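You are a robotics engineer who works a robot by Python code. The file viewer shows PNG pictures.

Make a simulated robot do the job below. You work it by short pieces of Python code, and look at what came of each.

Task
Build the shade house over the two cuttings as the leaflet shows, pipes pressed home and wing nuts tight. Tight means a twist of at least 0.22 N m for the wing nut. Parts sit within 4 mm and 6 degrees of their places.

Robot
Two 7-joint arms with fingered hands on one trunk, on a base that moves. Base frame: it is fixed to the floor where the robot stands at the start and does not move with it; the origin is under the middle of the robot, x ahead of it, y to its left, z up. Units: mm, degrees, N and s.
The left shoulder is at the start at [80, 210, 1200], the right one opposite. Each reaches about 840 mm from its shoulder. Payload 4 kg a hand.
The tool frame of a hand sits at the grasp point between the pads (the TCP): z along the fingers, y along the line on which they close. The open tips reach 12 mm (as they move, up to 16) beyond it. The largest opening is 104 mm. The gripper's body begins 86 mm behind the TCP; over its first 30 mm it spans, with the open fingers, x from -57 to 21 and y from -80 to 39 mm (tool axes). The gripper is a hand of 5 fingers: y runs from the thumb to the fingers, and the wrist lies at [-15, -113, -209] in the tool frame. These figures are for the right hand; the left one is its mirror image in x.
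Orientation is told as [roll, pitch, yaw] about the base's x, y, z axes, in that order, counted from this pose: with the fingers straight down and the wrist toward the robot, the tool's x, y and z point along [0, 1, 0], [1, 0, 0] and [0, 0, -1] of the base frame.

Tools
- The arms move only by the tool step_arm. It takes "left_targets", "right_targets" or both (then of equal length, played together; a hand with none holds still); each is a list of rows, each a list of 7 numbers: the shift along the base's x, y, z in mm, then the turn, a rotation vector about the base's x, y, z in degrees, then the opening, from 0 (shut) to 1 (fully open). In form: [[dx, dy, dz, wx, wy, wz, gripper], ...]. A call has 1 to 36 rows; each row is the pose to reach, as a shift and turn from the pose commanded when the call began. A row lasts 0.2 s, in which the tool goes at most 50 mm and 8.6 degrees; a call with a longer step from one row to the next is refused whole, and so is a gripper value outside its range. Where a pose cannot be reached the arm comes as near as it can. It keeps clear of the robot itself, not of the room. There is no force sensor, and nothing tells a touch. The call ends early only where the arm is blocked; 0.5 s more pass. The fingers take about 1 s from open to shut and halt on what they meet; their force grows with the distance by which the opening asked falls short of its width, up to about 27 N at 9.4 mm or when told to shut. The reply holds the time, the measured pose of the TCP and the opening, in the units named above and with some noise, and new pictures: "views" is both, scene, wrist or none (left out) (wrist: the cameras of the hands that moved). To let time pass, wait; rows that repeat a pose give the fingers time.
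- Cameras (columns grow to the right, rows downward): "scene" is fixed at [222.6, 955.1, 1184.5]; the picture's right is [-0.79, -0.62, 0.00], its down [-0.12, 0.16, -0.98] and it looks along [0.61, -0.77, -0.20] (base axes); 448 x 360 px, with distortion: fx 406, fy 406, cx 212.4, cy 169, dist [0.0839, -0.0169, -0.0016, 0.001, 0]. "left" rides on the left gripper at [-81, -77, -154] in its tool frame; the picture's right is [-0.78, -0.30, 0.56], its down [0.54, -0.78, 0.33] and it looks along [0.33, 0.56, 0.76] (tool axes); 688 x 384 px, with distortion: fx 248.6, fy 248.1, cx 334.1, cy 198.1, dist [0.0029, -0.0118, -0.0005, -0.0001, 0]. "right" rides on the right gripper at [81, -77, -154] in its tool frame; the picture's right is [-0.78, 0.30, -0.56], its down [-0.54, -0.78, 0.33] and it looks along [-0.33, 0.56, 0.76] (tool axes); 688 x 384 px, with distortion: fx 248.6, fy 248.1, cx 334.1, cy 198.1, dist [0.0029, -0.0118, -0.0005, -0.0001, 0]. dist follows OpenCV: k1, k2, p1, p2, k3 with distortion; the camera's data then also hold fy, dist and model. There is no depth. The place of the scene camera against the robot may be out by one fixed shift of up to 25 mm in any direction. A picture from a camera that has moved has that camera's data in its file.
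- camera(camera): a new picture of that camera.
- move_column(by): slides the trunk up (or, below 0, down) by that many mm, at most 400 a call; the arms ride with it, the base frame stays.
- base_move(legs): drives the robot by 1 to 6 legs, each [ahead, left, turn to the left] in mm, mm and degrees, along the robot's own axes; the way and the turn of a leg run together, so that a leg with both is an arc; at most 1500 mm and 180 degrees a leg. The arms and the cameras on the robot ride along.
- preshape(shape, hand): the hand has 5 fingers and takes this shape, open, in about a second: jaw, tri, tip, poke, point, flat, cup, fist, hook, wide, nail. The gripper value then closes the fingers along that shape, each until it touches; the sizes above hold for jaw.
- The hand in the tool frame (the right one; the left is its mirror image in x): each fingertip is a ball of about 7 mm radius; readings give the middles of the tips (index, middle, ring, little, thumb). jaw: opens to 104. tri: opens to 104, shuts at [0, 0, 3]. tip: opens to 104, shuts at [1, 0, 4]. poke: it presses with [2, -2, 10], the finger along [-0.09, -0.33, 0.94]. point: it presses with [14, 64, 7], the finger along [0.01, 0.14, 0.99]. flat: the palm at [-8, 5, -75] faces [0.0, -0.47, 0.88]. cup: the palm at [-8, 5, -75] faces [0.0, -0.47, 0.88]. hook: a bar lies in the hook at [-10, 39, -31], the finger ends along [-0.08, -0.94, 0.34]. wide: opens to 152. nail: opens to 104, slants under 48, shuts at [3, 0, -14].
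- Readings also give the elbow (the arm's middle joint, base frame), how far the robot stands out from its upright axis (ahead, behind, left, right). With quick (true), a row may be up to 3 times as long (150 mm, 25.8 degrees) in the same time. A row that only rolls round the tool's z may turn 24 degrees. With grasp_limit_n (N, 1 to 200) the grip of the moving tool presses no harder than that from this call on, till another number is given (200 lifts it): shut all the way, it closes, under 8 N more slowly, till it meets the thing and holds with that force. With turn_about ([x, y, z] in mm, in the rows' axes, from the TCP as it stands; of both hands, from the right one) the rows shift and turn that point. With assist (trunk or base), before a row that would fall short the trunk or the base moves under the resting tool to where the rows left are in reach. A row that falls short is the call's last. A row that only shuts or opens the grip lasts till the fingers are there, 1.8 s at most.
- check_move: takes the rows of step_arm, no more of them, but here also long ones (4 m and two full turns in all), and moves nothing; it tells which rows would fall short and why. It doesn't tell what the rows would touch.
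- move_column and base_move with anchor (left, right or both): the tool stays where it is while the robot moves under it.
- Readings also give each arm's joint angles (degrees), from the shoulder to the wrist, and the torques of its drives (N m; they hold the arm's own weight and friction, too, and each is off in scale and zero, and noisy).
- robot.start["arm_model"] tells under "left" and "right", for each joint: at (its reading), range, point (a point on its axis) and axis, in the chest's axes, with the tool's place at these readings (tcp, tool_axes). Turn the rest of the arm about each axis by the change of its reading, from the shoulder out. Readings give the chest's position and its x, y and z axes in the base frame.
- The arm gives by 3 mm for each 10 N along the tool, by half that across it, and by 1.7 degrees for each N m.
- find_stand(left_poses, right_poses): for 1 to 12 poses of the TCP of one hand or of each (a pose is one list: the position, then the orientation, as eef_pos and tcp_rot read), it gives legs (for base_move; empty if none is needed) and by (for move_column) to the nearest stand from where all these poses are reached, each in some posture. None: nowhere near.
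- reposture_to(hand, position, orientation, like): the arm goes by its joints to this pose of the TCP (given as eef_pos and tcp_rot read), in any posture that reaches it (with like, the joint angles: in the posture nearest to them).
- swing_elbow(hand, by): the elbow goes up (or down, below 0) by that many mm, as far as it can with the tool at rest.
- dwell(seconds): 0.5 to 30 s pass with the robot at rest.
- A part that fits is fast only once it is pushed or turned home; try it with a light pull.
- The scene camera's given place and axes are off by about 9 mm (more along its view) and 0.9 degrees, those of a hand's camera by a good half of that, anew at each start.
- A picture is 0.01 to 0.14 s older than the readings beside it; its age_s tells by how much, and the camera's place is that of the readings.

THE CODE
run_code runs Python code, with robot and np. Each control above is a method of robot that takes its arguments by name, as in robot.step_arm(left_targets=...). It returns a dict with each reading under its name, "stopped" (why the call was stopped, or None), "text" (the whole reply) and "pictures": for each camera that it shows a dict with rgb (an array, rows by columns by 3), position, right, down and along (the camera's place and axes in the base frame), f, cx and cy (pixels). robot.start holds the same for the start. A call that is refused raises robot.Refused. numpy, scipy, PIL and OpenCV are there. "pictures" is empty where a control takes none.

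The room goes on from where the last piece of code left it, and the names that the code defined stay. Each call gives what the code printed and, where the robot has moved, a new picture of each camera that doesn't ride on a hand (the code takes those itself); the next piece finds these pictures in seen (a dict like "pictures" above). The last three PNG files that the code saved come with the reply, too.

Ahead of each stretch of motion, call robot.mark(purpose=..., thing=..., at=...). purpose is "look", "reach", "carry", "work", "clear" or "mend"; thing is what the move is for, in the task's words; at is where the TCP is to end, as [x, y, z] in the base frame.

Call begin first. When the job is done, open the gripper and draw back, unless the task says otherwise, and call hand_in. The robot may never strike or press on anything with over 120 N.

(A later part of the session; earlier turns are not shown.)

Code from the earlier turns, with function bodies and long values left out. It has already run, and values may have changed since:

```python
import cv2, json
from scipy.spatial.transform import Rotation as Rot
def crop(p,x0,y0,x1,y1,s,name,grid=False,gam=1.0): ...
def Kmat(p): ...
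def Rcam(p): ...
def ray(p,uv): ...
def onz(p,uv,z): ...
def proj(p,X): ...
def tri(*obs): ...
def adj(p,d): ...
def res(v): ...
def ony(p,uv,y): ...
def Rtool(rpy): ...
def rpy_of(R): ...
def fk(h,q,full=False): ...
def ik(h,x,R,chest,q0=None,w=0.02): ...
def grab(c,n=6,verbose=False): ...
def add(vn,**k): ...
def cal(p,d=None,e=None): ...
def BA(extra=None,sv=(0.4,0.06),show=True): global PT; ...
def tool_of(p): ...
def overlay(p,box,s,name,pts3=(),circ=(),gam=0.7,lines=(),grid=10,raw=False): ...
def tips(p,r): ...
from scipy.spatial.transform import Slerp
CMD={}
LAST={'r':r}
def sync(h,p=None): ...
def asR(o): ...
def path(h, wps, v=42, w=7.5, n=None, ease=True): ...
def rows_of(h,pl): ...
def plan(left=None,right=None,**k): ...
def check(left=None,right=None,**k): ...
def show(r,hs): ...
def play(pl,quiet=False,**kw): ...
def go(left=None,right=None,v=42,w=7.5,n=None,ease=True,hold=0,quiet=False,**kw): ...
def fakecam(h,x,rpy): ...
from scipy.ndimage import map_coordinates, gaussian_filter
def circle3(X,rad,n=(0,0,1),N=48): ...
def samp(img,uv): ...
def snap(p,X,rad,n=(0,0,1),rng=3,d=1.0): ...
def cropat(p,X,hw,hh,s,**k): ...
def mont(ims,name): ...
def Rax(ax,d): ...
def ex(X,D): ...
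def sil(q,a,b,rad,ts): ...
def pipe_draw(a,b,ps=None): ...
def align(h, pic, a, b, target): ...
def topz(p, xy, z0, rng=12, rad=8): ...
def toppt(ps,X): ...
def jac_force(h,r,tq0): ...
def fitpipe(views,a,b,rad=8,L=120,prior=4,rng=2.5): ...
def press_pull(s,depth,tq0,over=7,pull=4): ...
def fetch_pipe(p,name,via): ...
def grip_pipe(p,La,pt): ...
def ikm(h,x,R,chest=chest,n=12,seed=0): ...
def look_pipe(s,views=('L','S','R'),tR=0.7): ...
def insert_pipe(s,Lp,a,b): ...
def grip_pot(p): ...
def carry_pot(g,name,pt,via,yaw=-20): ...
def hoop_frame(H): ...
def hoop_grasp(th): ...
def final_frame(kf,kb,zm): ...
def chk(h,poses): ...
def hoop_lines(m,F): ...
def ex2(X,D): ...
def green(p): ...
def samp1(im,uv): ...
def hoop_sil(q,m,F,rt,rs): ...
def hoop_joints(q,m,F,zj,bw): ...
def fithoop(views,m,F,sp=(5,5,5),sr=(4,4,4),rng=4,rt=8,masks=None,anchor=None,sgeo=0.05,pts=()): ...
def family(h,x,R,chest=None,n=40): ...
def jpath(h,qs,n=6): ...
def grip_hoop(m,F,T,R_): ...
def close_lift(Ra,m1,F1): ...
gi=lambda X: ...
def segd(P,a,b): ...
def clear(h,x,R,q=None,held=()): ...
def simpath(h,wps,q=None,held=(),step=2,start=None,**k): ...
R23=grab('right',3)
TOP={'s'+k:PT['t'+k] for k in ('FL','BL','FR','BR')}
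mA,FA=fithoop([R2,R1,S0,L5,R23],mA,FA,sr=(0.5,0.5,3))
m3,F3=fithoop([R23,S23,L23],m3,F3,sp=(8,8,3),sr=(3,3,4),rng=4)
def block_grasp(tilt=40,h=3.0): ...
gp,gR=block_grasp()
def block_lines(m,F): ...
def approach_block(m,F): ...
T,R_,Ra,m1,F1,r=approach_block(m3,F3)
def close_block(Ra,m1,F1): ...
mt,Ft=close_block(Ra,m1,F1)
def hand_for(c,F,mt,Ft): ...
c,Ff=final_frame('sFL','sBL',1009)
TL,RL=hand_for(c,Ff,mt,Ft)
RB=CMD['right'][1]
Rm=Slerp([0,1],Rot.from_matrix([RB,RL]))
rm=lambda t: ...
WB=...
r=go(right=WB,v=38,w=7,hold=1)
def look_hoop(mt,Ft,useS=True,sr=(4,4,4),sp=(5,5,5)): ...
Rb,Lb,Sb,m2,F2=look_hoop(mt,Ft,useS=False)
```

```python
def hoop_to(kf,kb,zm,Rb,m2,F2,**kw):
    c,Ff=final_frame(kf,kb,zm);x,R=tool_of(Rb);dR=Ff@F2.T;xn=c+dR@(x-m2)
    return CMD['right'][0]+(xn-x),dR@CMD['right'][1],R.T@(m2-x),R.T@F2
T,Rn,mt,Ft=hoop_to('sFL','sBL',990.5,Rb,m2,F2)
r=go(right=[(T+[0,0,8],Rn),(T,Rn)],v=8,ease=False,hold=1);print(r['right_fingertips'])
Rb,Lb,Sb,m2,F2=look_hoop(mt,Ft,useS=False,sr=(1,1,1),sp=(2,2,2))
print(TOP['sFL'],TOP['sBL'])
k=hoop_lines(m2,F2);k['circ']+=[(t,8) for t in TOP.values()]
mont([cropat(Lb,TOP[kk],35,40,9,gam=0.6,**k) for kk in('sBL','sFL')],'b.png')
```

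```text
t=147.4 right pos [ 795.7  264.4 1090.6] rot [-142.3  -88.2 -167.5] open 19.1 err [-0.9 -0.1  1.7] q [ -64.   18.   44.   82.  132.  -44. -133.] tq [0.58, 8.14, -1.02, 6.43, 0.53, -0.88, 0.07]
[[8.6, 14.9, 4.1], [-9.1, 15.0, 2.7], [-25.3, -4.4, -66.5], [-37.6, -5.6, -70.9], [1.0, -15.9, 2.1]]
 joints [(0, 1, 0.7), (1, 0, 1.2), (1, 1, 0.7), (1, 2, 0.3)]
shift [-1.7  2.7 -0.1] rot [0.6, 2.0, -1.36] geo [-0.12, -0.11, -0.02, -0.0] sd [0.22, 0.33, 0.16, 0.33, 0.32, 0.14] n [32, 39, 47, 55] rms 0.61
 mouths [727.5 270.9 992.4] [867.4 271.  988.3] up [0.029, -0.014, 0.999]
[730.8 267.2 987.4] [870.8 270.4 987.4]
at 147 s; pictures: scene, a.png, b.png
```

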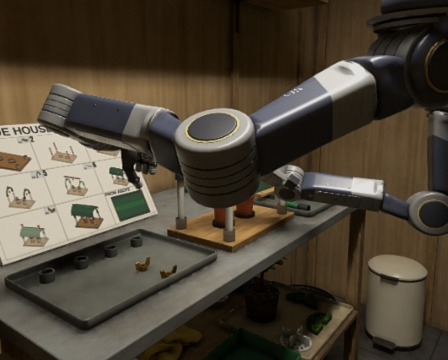

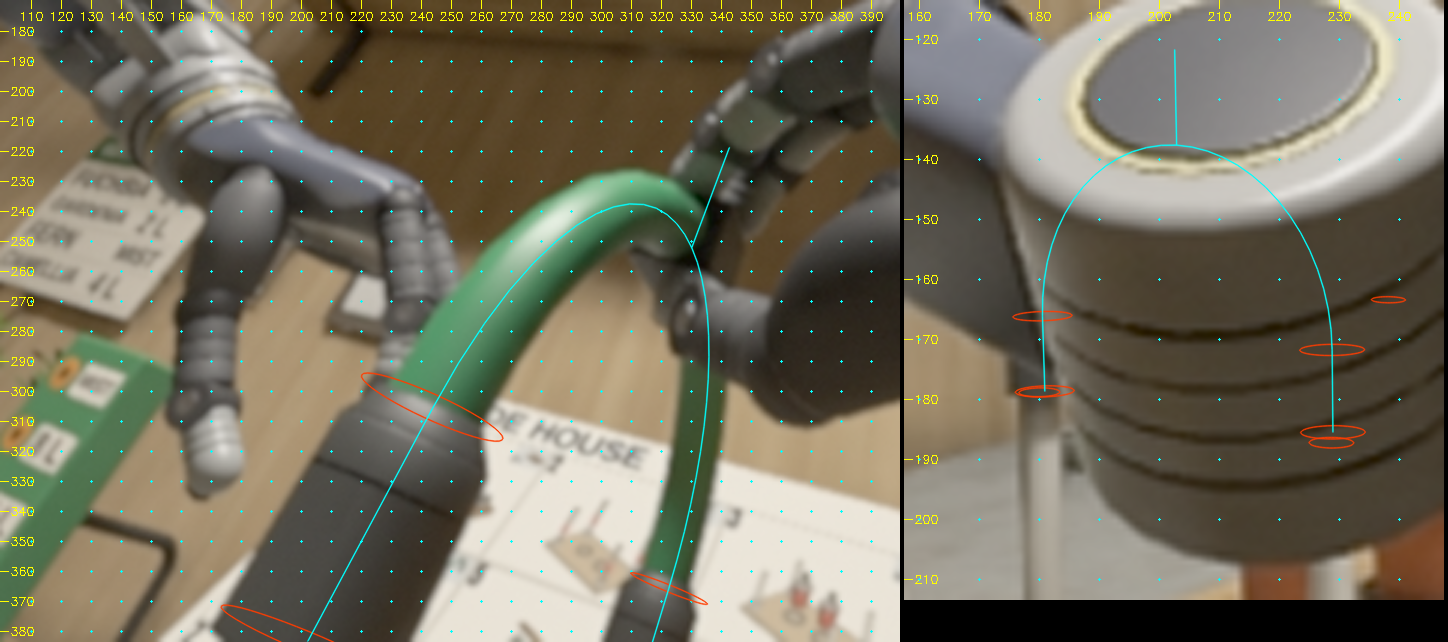

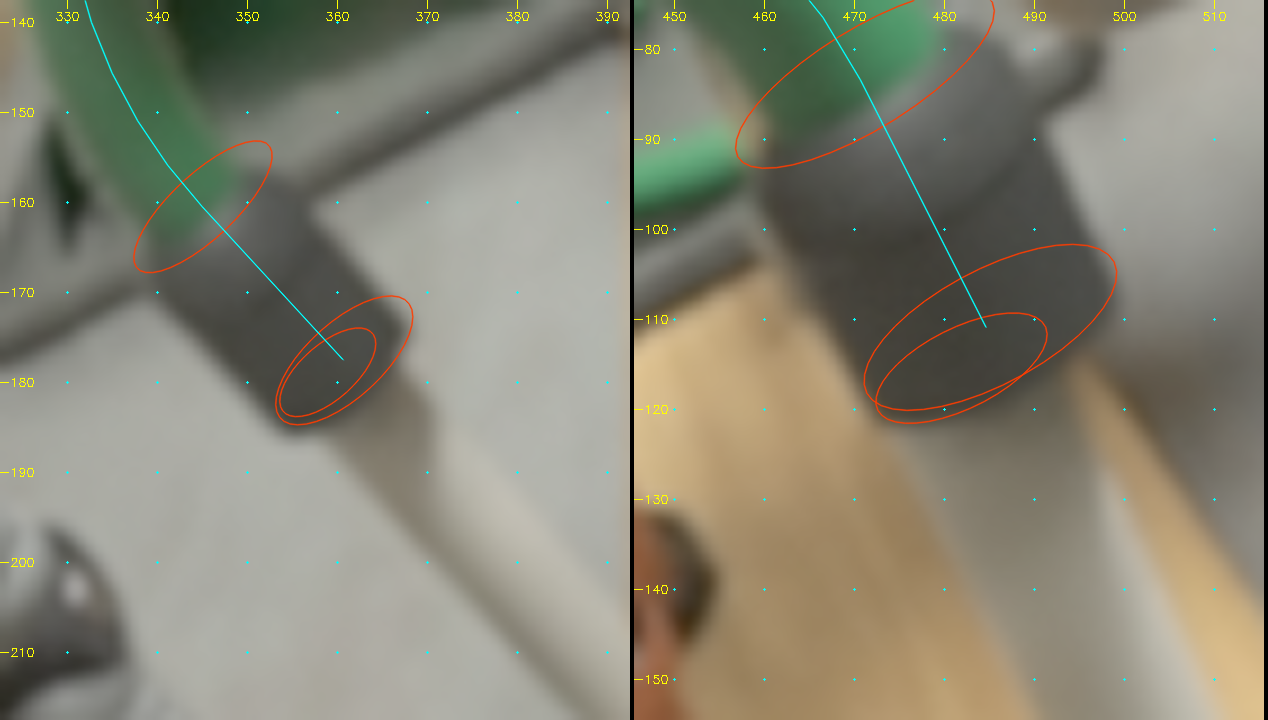

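```python
robot.mark(purpose='look',thing='the hoop sleeves over the left pipes',at=CMD['left'][0].tolist())
r=robot.swing_elbow(hand='left',by=120);LAST['r']=r;show(r,['left','right']);print(r['left_elbow'],r['right_fingertips'])
x,R=tool_of(Rb);mt,Ft=R.T@(m2-x),R.T@F2
Rb,Lb,Sb,m2,F2=look_hoop(mt,Ft,useS=True,sr=(2,2,2),sp=(3,3,3))
k=hoop_lines(m2,F2);k['circ']+=[(t,8) for t in TOP.values()]
mont([cropat(Lb,TOP[kk],35,40,9,gam=0.6,**k) for kk in('sBL','sFL')],'b.png')
mont([cropat(Sb,TOP[kk],16,20,20,gam=0.6,**k) for kk in('sBL','sFL')],'c.png')
```

```text
t=148.8 left pos [ 850.9  402.2 1020.7] rot [ -0.2 -25.3 -74.7] open 31.8 err [0.9 2.2 0.7] q [  57.   90. -105.   56.  163.  -72.  -95.] tq [0.06, 13.42, 4.93, -0.51, 1.02, -0.13, 0.07]
t=148.8 right pos [ 795.5  264.2 1090.5] rot [-142.1  -88.3 -167.8] open 19.0 err [-1.1 -0.3  1.6] q [ -64.   18.   44.   82.  132.  -45. -134.] tq [0.07, 8.12, -1.1, 6.9, 0.55, -0.82, 0.11]
[521.5, 603.4, 1228.2] [[8.6, 14.9, 4.1], [-9.1, 15.0, 2.7], [-25.3, -4.4, -66.5], [-37.6, -5.6, -70.9], [1.0, -15.9, 2.1]]
 joints [(0, 0, 2.2), (0, 1, 1.3), (1, 0, 0.1), (1, 1, 0.8), (1, 2, 1.3), (2, 0, -0.4), (2, 1, 0.2), (2, 2, 0.0)]
shift [ 1.2  0.7 -0.6] rot [-0.77, -1.35, 1.3] geo [-0.22, -0.15, -0.04, -0.01] sd [0.18, 0.32, 0.15, 0.31, 0.25, 0.13] n [41, 21, 51, 47, 56, 54] rms 0.67
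 mouths [728.5 269.9 990.2] [868.4 273.  989.3] up [0.006, 0.0, 1.0]
at 149 s; pictures: scene, a.png, b.png, c.png
```

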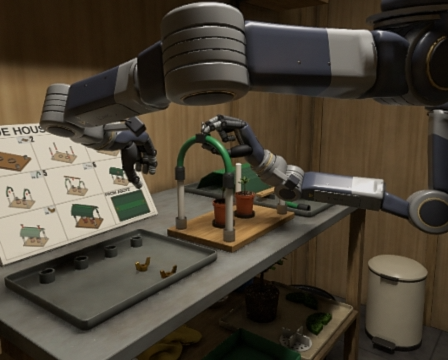

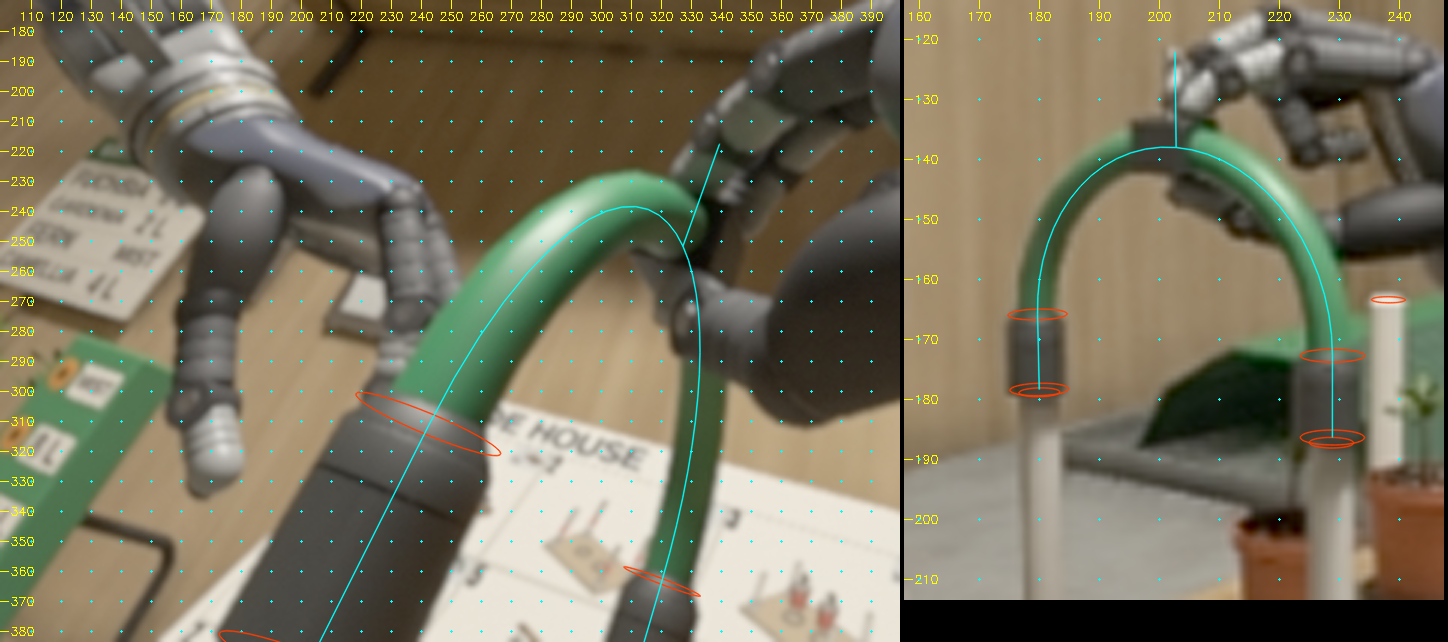

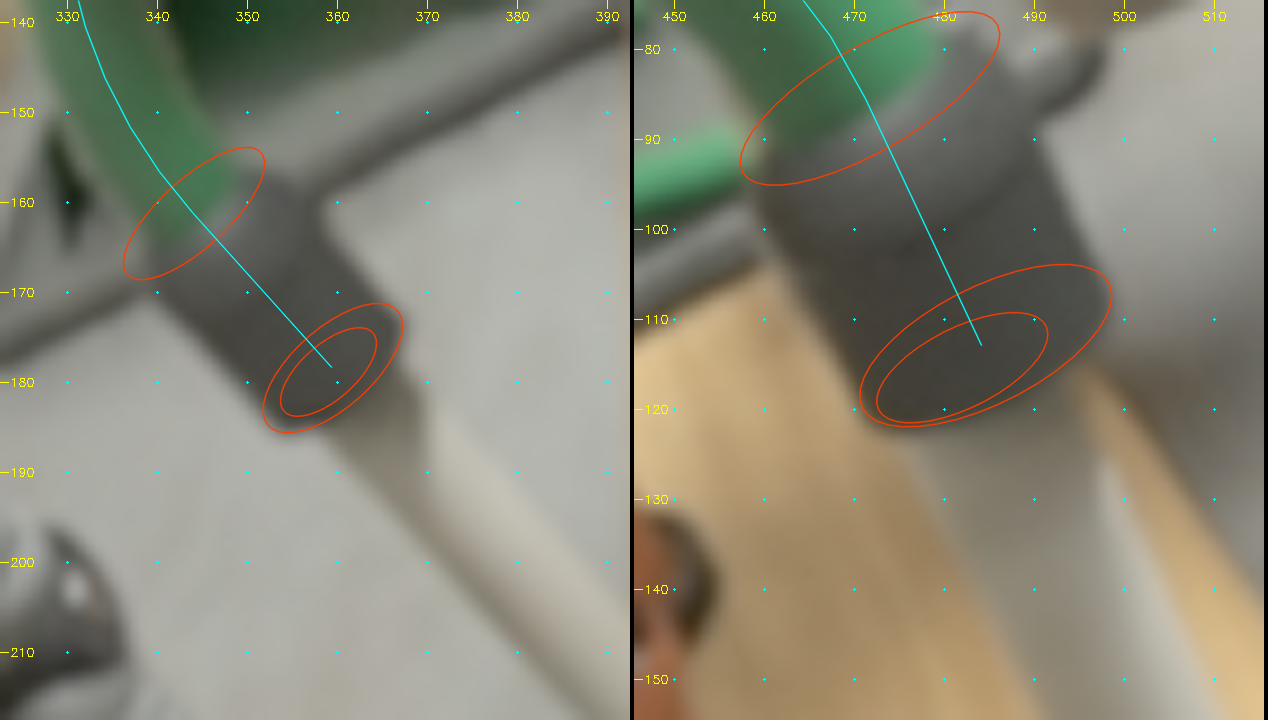

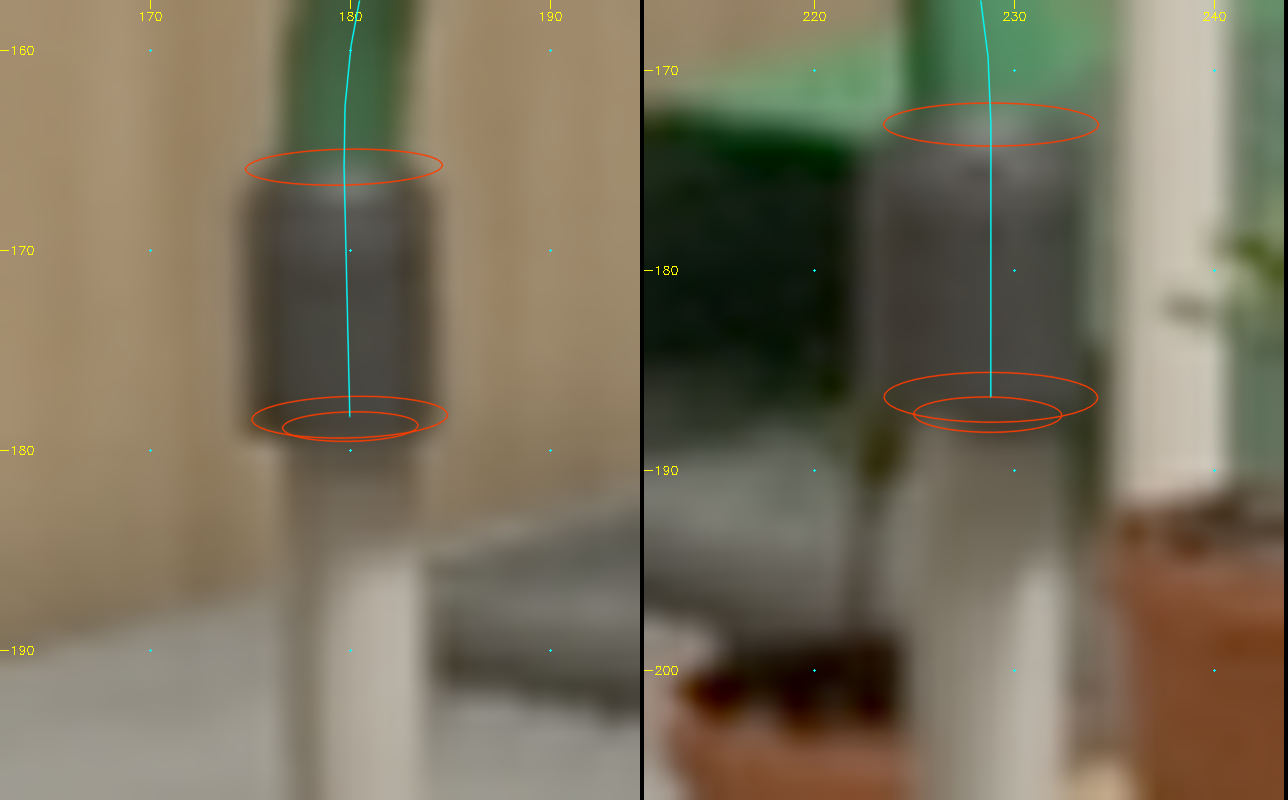

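```python
def lateral(p,X,rad,z0,z1,rng=3.5,dark=None):
    # sideways offset (mm) of an upright cylinder from the line through X, as seen in picture p, and the direction it is measured along
    q=cal(p);X=np.array(X,float);d=X-q['position'];n=np.array([-d[1],d[0],0]);n/=np.linalg.norm(n);img=gaussian_filter(p['avg'],(0.4,0.4,0))
    P=np.array([[X[0],X[1],z] for z in np.linspace(z0,z1,12)]);px=1/np.linalg.norm(proj(q,P[0]+n)-proj(q,P[0]));os=np.arange(-rng,rng+.01,0.1);sc=[]
    for o in os:
        t=0
        for sg in(1,-1):
            a=samp(img,proj(q,P+n*(o+sg*(rad+0.7*px))));b=samp(img,proj(q,P+n*(o+sg*(rad-0.7*px))));t+=np.mean(np.sqrt(np.linalg.norm(a-b,axis=1)))
        sc.append(t)
    return os[int(np.argmax(sc))],n[:2]
def sleeve_offsets(pics,kf,kb,m2,F2):
    A=[];B=[];sp=(TOP[kb]-TOP[kf])[:2];sp/=np.linalg.norm(sp);nr=np.array([-sp[1],sp[0]])
    for i,(k,sx) in enumerate(((kf,-70),(kb,70))):
        mo=m2+F2@[sx,0,0]
        for p in pics:
            o1,n=lateral(p,mo,11.8,mo[2]+4,mo[2]+20);o2,n2=lateral(p,TOP[k],8,TOP[k][2]-45,min(TOP[k][2],mo[2])-14,rng=2.5)
            e=(mo-TOP[k])[:2]@n+o1-o2;print(k,p['cam'],'sleeve',round(o1,1),'pipe',round(o2,1),'offset',round(e,1),'along',n.round(2).tolist())
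            A.append([n@sp,n@nr*(i==0),n@nr*(i==1)]);B.append(e)
    v=np.linalg.lstsq(np.array(A),np.array(B),rcond=None)[0];print('along span, across near, across far',v,'resid',np.array(A)@v-B);return v
v=sleeve_offsets([Lb,Sb],'sFL','sBL',m2,F2)
m4,F4=fithoop([Lb,Sb],m2,F2,sp=(4,4,4),sr=(2,2,2))
```

```text
sFL left sleeve 0.5 pipe -0.6 offset -1.3 along [1.0, -0.03]
sFL scene sleeve 1.4 pipe -0.1 offset 1.2 along [0.81, 0.59]
sBL left sleeve -0.3 pipe -1.1 offset 0.0 along [0.87, 0.5]
sBL scene sleeve 0.6 pipe 0.3 offset 0.3 along [0.73, 0.68]
along span, across near, across far [-1.1  3.7  1.9] resid [ 0.   0.  -0.1  0.1]
 joints [(0, 0, 0.9), (0, 1, 0.3), (0, 2, 0.4), (1, 0, 0.0), (1, 1, 0.0), (1, 2, -0.0)]
shift [-0.1  0.1  0. ] rot [0.63, 0.6, -0.0] geo [-0.14, -0.11, -0.01, -0.01] sd [0.22, 0.93, 0.19, 0.83, 0.28, 0.43] n [51, 45, 53, 54] rms 0.57
 mouths [728.4 270.  990.9] [868.3 273.1 988.6] up [0.017, -0.011, 1.0]
at 149 s; pictures: none, as the robot has not moved
```

```python
def nudge(h,about,d,rv):
    dR=Rot.from_rotvec(np.radians(rv)).as_matrix();x=CMD[h][0];return about+np.array(d,float)+dR@(x-about),dR@CMD[h][1]
T,Rn=nudge('right',m2,[1.6,-2.85,0.8],[0,-0.5,0.45])
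r=go(right=[(T,Rn)],n=1,ease=False,hold=1);tq0=np.array(r['right_joint torques'])
r=go(right=[(T-[0,0,13],None)],n=4,ease=False);print(r['right_fingertips'],'force',jac_force('right',r,tq0))
x,R=tool_of(Rb);mt,Ft=R.T@(m2-x),R.T@F2
def look2(m0,F0):
    Lb=grab('left',3);Sb=grab('scene',3)
    m2,F2=fithoop([Lb,Sb],m0,F0,sp=(3,3,8),sr=(2,2,2),rng=7)
    k=hoop_lines(m2,F2);k['circ']+=[(t,8) for t in TOP.values()]
    mont([cropat(Lb,m2+[0,0,30],120,105,3.5,gam=0.6,**k),cropat(Sb,m2+[0,0,40],40,46,8,gam=0.6,**k)],'b.png')
    return Lb,Sb,m2,F2
Lb,Sb,m2,F2=look2(*final_frame('sFL','sBL',979))
```

```text
t=149.6 right pos [ 795.9  260.3 1089.4] rot [-133.2  -88.  -176.3] open 19.0 err [-1.5 -1.3 -0.3] q [ -62.   18.   44.   82.  131.  -46. -132.] tq [-0.21, 7.95, -1.18, 6.97, 0.63, -0.75, 0.12]
t=150.9 right pos [ 795.7  260.6 1077.3] rot [-134.   -87.9 -175.3] open 19.1 err [-1.7 -1.   0.6] q [ -63.   18.   45.   79.  133.  -48. -135.] tq [0.44, 8.18, -1.31, 6.81, 0.54, -0.79, 0.11]
[[8.6, 14.9, 4.1], [-10.4, 15.3, 2.6], [-25.3, -4.4, -66.5], [-37.6, -5.6, -70.9], [-0.4, -15.6, 2.4]] force [1.2 0.3 0.2]
 joints [(0, 0, 0.5), (0, 1, -0.1), (0, 2, 0.7), (1, 0, 0.0), (1, 1, 0.4), (1, 2, -0.2)]
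shift [ 0.1 -1.  -1.5] rot [-0.03, 0.14, 0.58] geo [-0.1, -0.19, -0.01, -0.01] sd [0.23, 0.91, 0.23, 0.82, 0.3, 0.44] n [45, 48, 54, 53] rms 0.55
 mouths [731.  265.5 977.6] [870.9 270.1 977.3] up [0.002, 0.001, 1.0]
at 151 s; pictures: scene, b.png
```

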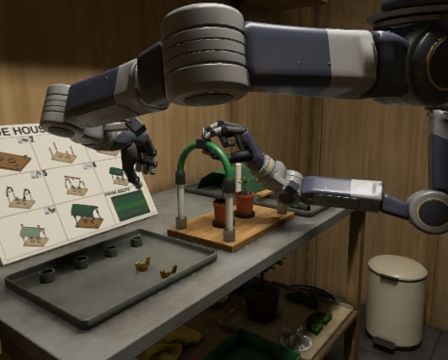

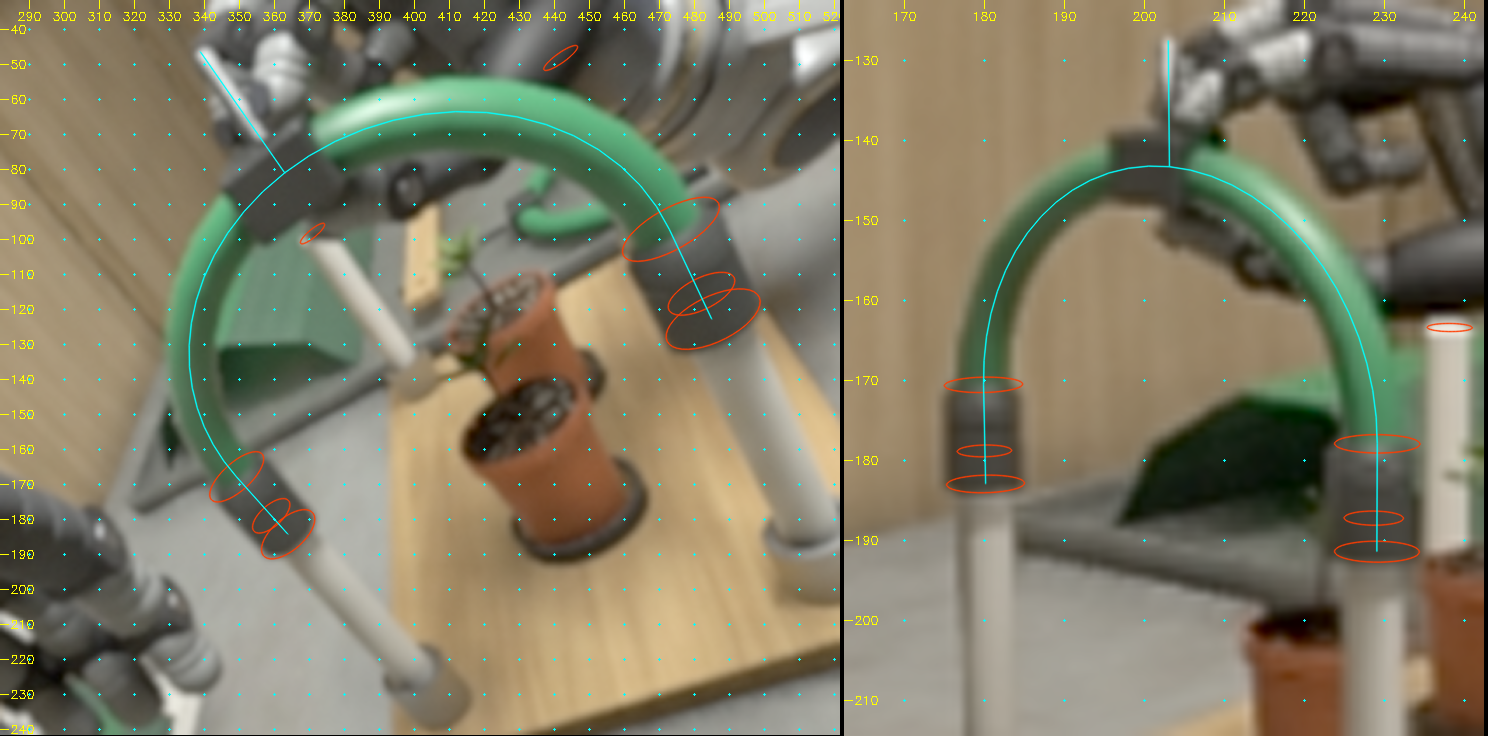

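```python
robot.mark(purpose='work',thing='press the first hoop home',at=(CMD['right'][0]-[0,0,14]).tolist())
zfree=CMD['right'][0][2]-m2[2]
r=go(right=[(CMD['right'][0]-[0,0,19],None)],n=5,ease=False,hold=1,grasp_limit_n=24);print(r['right_fingertips'],'force',jac_force('right',r,tq0))
Lb,Sb,m2,F2=look2(*final_frame('sFL','sBL',966));print('commanded mouth z',CMD['right'][0][2]-zfree)
```

```text
t=152.5 right pos [ 795.4  259.6 1067. ] rot [-150.2  -87.2 -159.3] open 16.0 err [-2.  -2.   9.3] q [ -63.   18.   46.   76.  135.  -51. -137.] tq [-0.44, 1.6, -0.82, 0.47, -1.18, 0.61, -0.04]
[[9.5, 18.1, 3.2], [-7.1, 15.7, 4.9], [-25.3, -4.4, -66.5], [-37.6, -5.6, -70.9], [0.8, -13.3, 2.3]] force [ -0.1   1.1 -13.4]
 joints [(0, 0, 0.7), (0, 1, 0.3), (0, 2, 0.6), (1, 0, 0.3), (1, 1, 0.3), (1, 2, -0.4)]
shift [-1.  -0.9  3.1] rot [-0.62, 0.02, 0.35] geo [-0.16, -0.29, -0.01, -0.0] sd [0.26, 0.95, 0.25, 0.84, 0.35, 0.45] n [54, 47, 51, 50] rms 0.55
 mouths [729.8 265.9 969.2] [869.8 269.9 969.1] up [0.0, 0.011, 1.0]
commanded mouth z 958.4623581027863
at 153 s; pictures: scene, b.png
```

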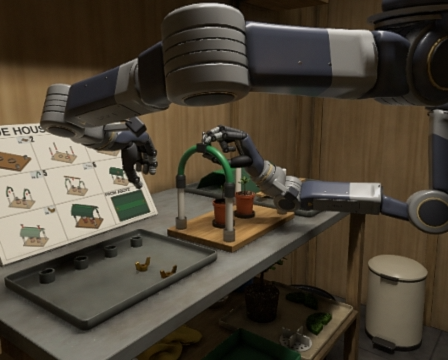

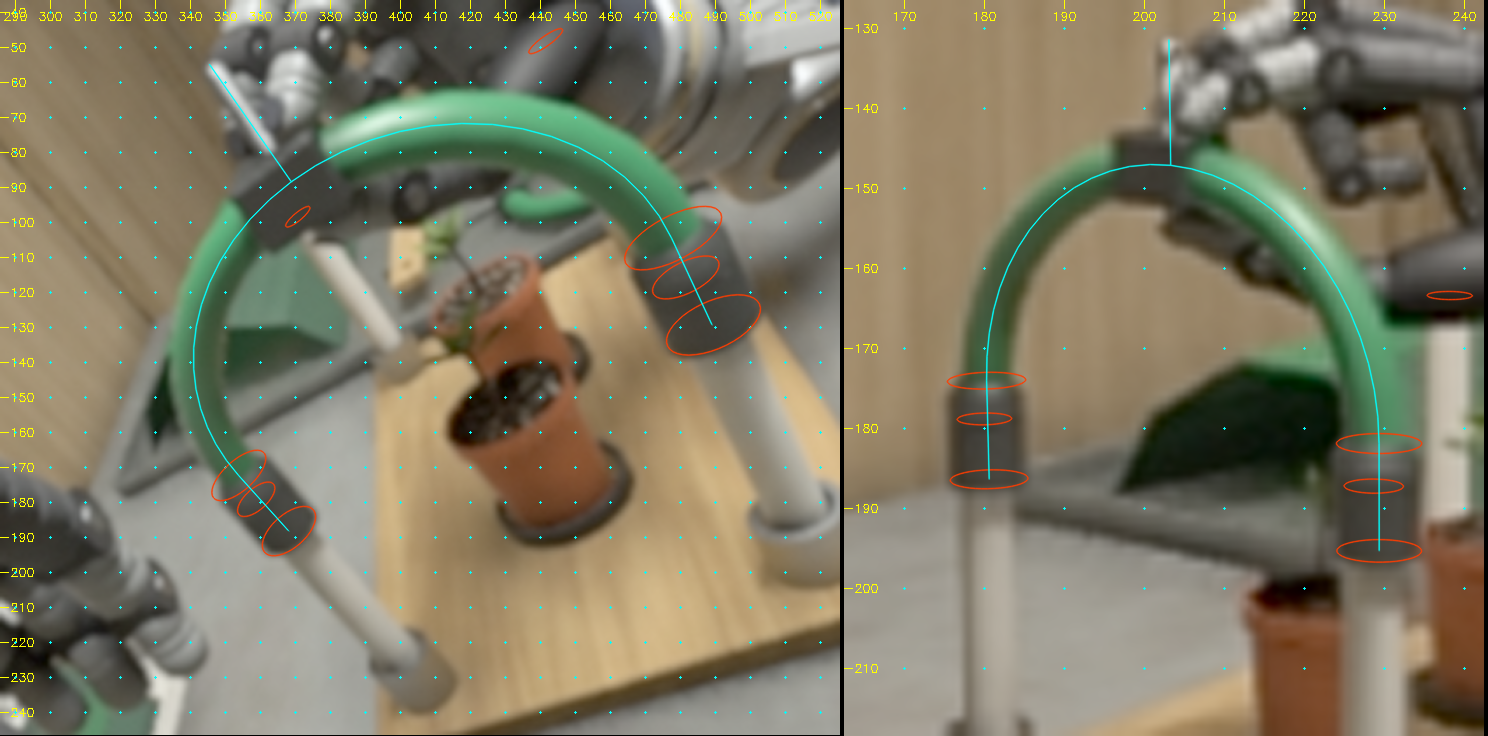

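```python
r=go(right=[(CMD['right'][0]+[0.8,1.0,-9],None,0.0)],n=3,ease=False,hold=1,grasp_limit_n=200);print(r['right_fingertips'],'force',jac_force('right',r,tq0))
Lb,Sb,m2,F2=look2(*final_frame('sFL','sBL',968));print('commanded mouth z',CMD['right'][0][2]-zfree)
```

```text
t=153.5 right pos [ 795.4  261.  1062.2] rot [-155.7  -86.5 -153.6] open 16.0 err [-2.8 -1.6 13.5] q [ -63.   18.   46.   75.  135.  -52. -138.] tq [-0.3, -1.58, -0.31, -3.52, -2.14, 1.81, -0.1]
[[8.8, 19.5, 5.6], [-9.3, 20.5, 5.8], [-25.3, -4.4, -66.5], [-37.6, -5.6, -70.9], [0.8, -9.8, 0.5]] force [  2.4   3.  -20.9]
 joints [(0, 0, 0.3), (0, 1, 0.3), (0, 2, 0.4), (1, 0, 0.4), (1, 1, 0.6), (1, 2, -0.3)]
shift [-2.4  0.1  2.1] rot [-0.97, -0.08, 0.15] geo [-0.21, -0.28, -0.01, -0.0] sd [0.25, 0.9, 0.25, 0.82, 0.31, 0.42] n [52, 44, 53, 52] rms 0.54
 mouths [728.5 267.1 970. ] [868.4 270.7 970.2] up [-0.001, 0.017, 1.0]
commanded mouth z 949.4623581027863
at 154 s; pictures: scene, b.png
```

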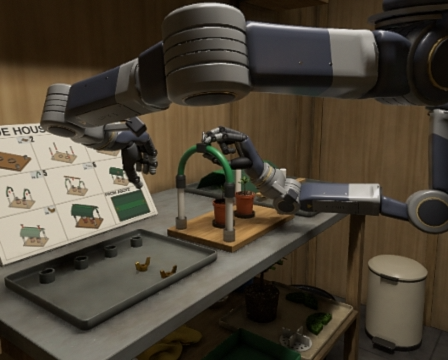

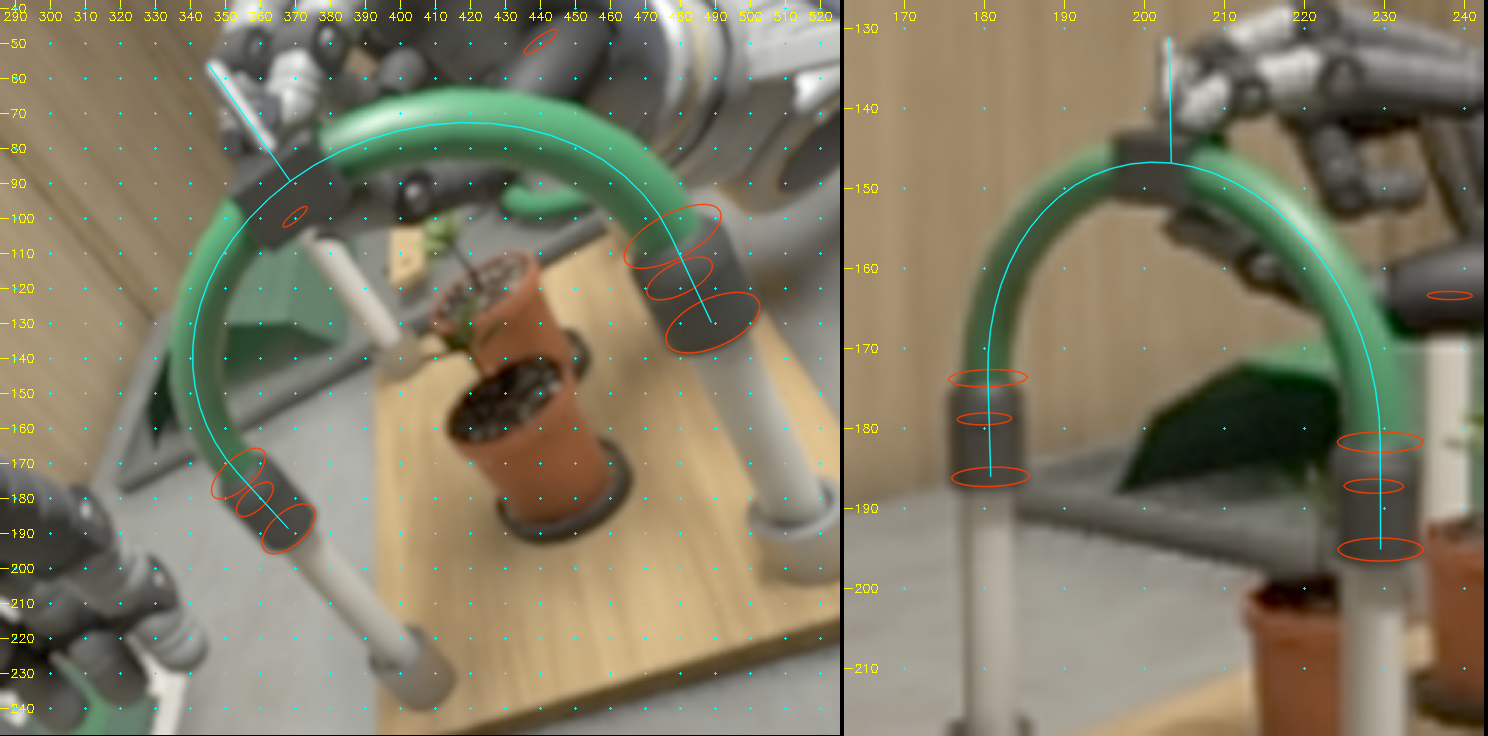

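```python
Sprev=Sb
r=go(right=[(CMD['right'][0]+[0,0,26],None,0.08)],n=4,ease=False,hold=1,grasp_limit_n=14);print(r['right_fingertips'],'force',jac_force('right',r,tq0))
Lb,Sb,m2,F2=look2(*final_frame('sFL','sBL',970));print('commanded mouth z',CMD['right'][0][2]-zfree)
def shift_between(p1,p2,box):
    x0,y0,x1,y1=box;a=p1['avg'][y0:y1,x0:x1].mean(2).astype(np.float32);b=p2['avg'][y0:y1,x0:x1].mean(2).astype(np.float32)
    W=np.eye(2,3,dtype=np.float32);cv2.findTransformECC(a,b,W,cv2.MOTION_TRANSLATION,(3,100,1e-5),None,1);return W[:,2].round(2).tolist()
for nm,bx in dict(far=(172,168,187,194),near=(222,180,236,202),sockBL=(172,212,190,232),sockFL=(220,224,238,246)).items(): print(nm,shift_between(Sprev,Sb,bx))
```

```text
t=154.8 right pos [ 797.8  261.5 1076.5] rot [-133.8  -87.9 -175.7] open 17.1 err [-0.4 -1.1  1.8] q [ -63.   18.   45.   79.  133.  -48. -135.] tq [-0.06, 7.54, -1.1, 7.08, 0.64, -0.9, 0.05]
[[8.1, 16.7, 3.9], [-9.4, 15.7, 3.9], [-25.3, -4.4, -66.5], [-37.6, -5.6, -70.9], [0.3, -13.9, 2.8]] force [-1.2 -1.2 -0.3]
 joints [(0, 0, 0.3), (0, 1, 0.2), (0, 2, 0.8), (1, 0, 0.5), (1, 1, 0.5), (1, 2, -0.1)]
shift [-0.6 -1.   7.8] rot [-0.62, 0.93, 0.38] geo [-0.04, -0.21, -0.01, -0.01] sd [0.24, 0.9, 0.24, 0.82, 0.32, 0.44] n [40, 50, 55, 53] rms 0.56
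 mouths [730.3 265.7 978.9] [870.2 269.8 976.6] up [0.016, 0.011, 1.0]
commanded mouth z 975.4623581027863
far [-0.25, -2.950000047683716]
near [-0.1899999976158142, -4.039999961853027]
sockBL [0.019999999552965164, -0.029999999329447746]
sockFL [-0.009999999776482582, 0.009999999776482582]
at 155 s; pictures: scene, b.png
```

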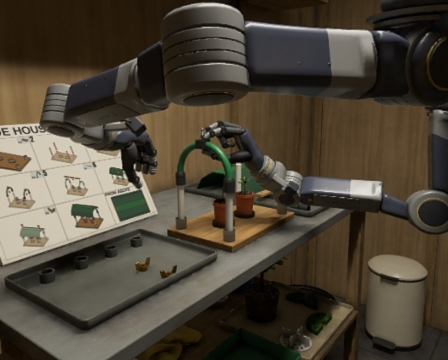

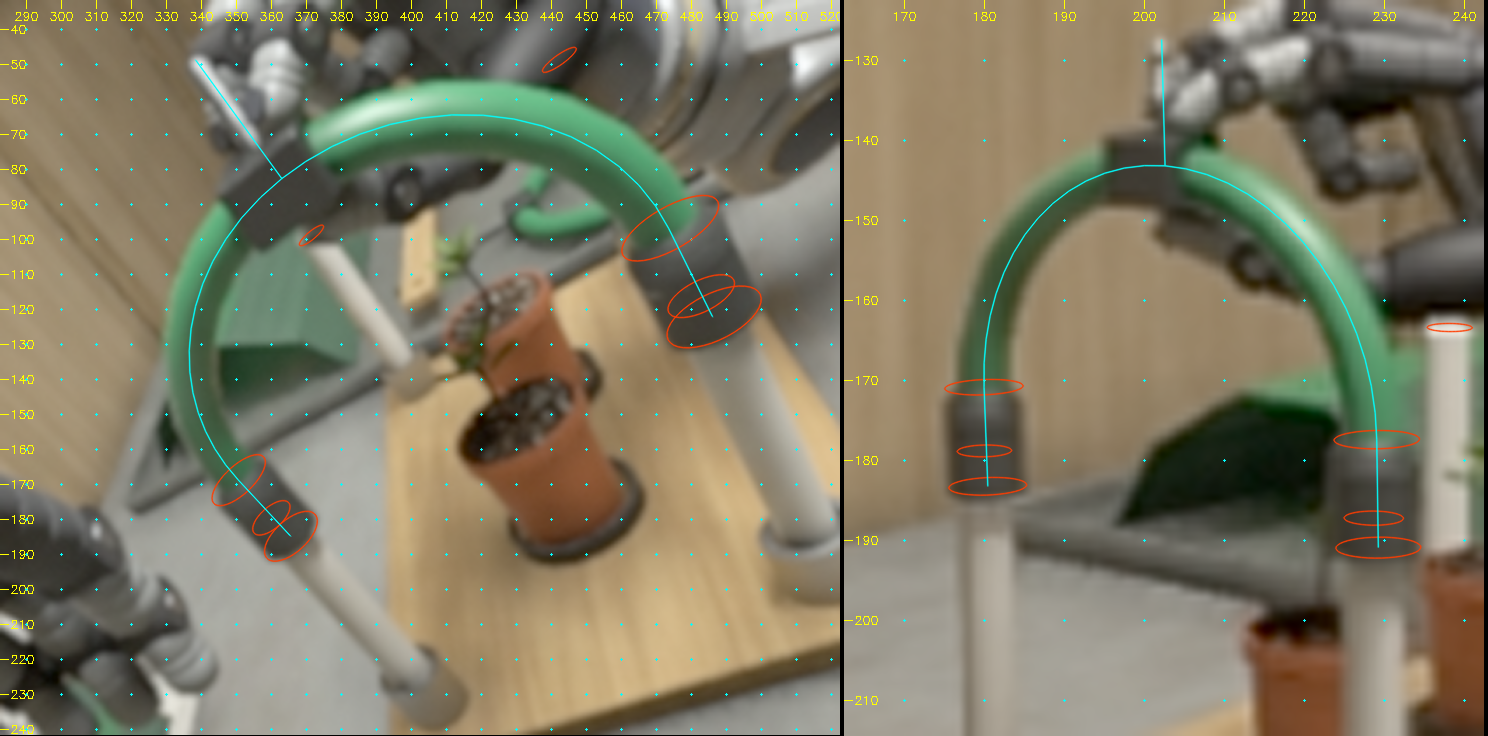

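```python
def rings(m,F,sx,zs): return [(m+F@[sx,0,z],12,F[:,2]) for z in zs]
Rq=grab('right',3)
mA1,FA1=fithoop([R23],mA,FA,sp=(2,2,2),sr=(0.1,0.1,0.1))
mont([overlay(R23,(50,230,200,384),5,None,gam=0.6,grid=10),overlay(R23,(50,230,200,384),5,None,gam=0.6,circ=rings(mA1,FA1,70,(0,18,22,32)))],'a.png')
mont([cropat(Lb,m2+F2@[-70,0,15],30,32,11,gam=0.5),cropat(Lb,m2+F2@[-70,0,15],30,32,11,gam=0.5,circ=rings(m2,F2,-70,(0,18,22,32)))],'b.png')
```

```text
joints [(0, 1, 0.1)]
shift [-0.1  0.1  0.4] rot [0.01, -0.02, -0.02] geo [-0.06, -0.12, -0.0, 0.0] sd [0.29, 0.7, 1.0, 0.1, 0.1, 0.1] n [28, 25] rms 0.26
 mouths [695.8 -61.6 867.4] [ 692.2 -201.6  868.3] up [1.0, -0.025, 0.008]
at 155 s; pictures: a.png, b.png
```

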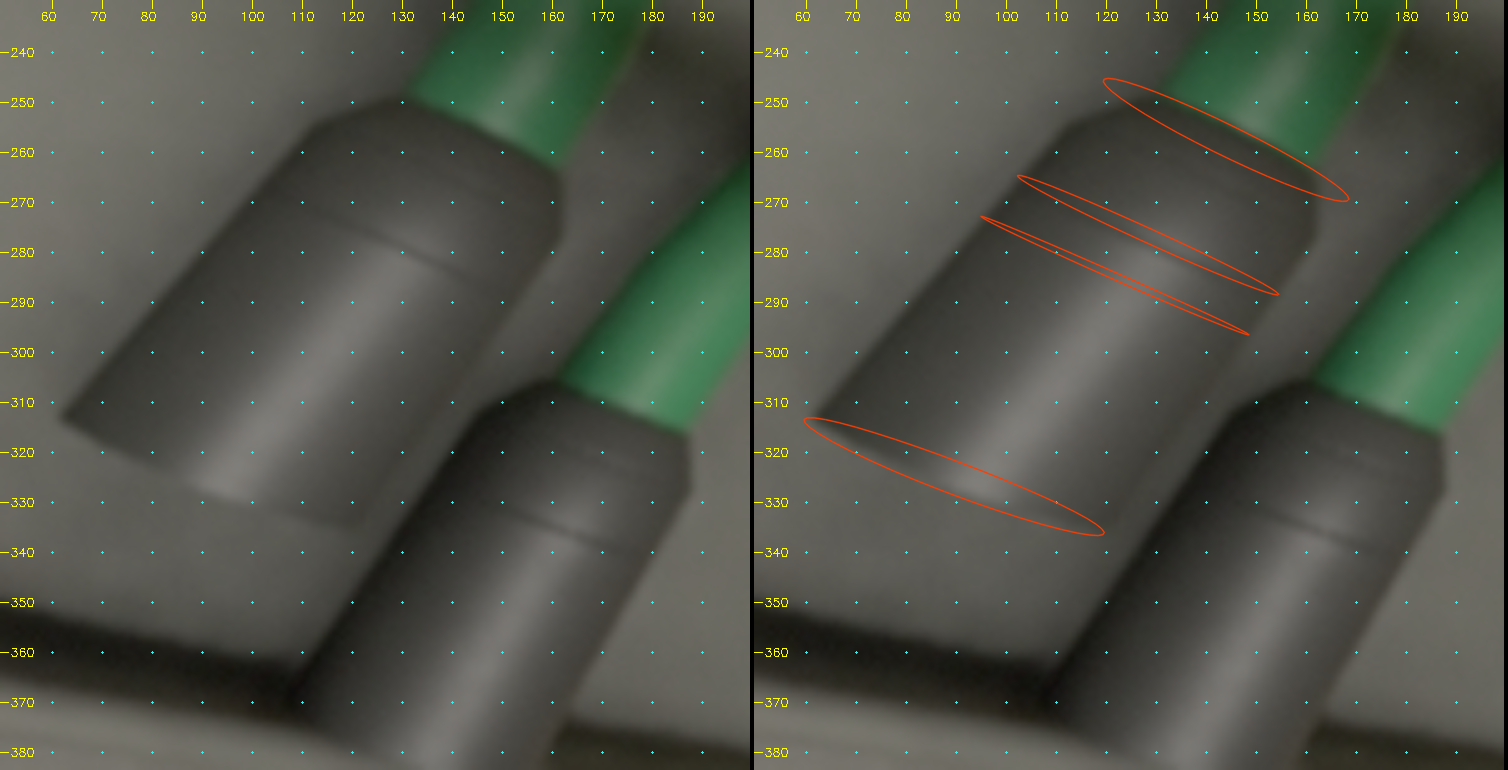

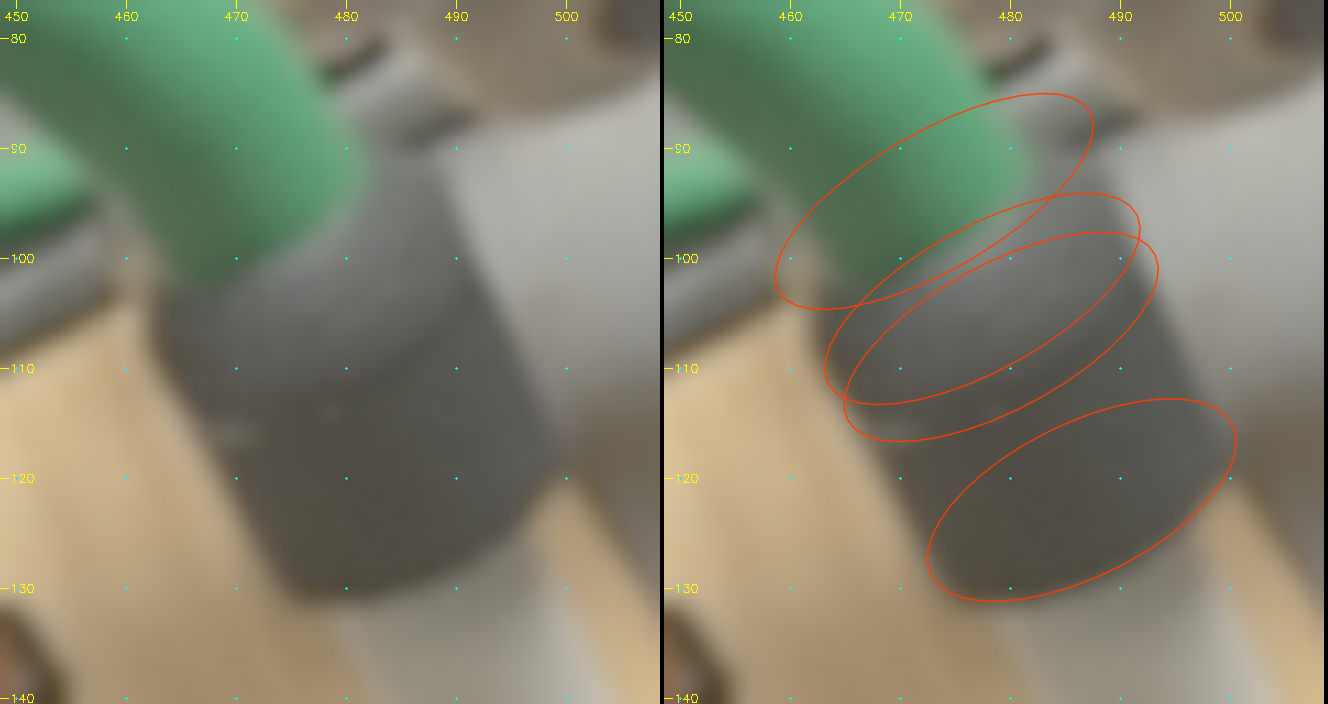

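```python
robot.mark(purpose='work',thing='lift the first hoop clear and press it home again',at=(CMD['right'][0]+[0,0,14]).tolist())
r=go(right=[(CMD['right'][0]+[-0.5,0,14],None)],n=3,ease=False,hold=1);print(r['right_fingertips']);tq0=np.array(r['right_joint torques'])
Lb,Sb,m2,F2=look2(*final_frame('sFL','sBL',991.5))
v=sleeve_offsets([Lb,Sb],'sFL','sBL',m2,F2)
```

```text
t=155.7 right pos [ 796.3  261.6 1088.6] rot [-133.1  -87.8 -176.3] open 17.7 err [-1.4 -1.  -0.1] q [ -63.   18.   44.   81.  131.  -46. -133.] tq [0.38, 8.04, -1.12, 6.88, 0.6, -0.77, 0.11]
[[8.1, 16.7, 3.9], [-9.4, 15.7, 3.9], [-25.3, -4.4, -66.5], [-37.6, -5.6, -70.9], [0.3, -13.9, 2.8]]
 joints [(0, 0, 0.3), (0, 1, 0.1), (0, 2, 1.0), (1, 0, 0.2), (1, 1, 0.9), (1, 2, -0.2)]
shift [-2.2 -1.5 -0.4] rot [-0.56, 1.29, 0.34] geo [-0.12, -0.22, -0.01, -0.01] sd [0.23, 0.88, 0.2, 0.82, 0.29, 0.43] n [48, 48, 55, 54] rms 0.62
 mouths [728.7 265.3 992.7] [868.6 269.3 989.5] up [0.022, 0.01, 1.0]
sFL left sleeve 0.7 pipe 0.3 offset -1.7 along [1.0, -0.03]
sFL scene sleeve 0.5 pipe -0.1 offset -2.2 along [0.81, 0.58]
sBL left sleeve 0.3 pipe -0.6 offset -1.6 along [0.87, 0.49]
sBL scene sleeve 0.5 pipe 0.5 offset -2.4 along [0.73, 0.68]
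along span, across near, across far [-1.6 -1.6 -1.3] resid [ 0.1  0.  -0.4  0.3]
at 156 s; pictures: scene, b.png
```

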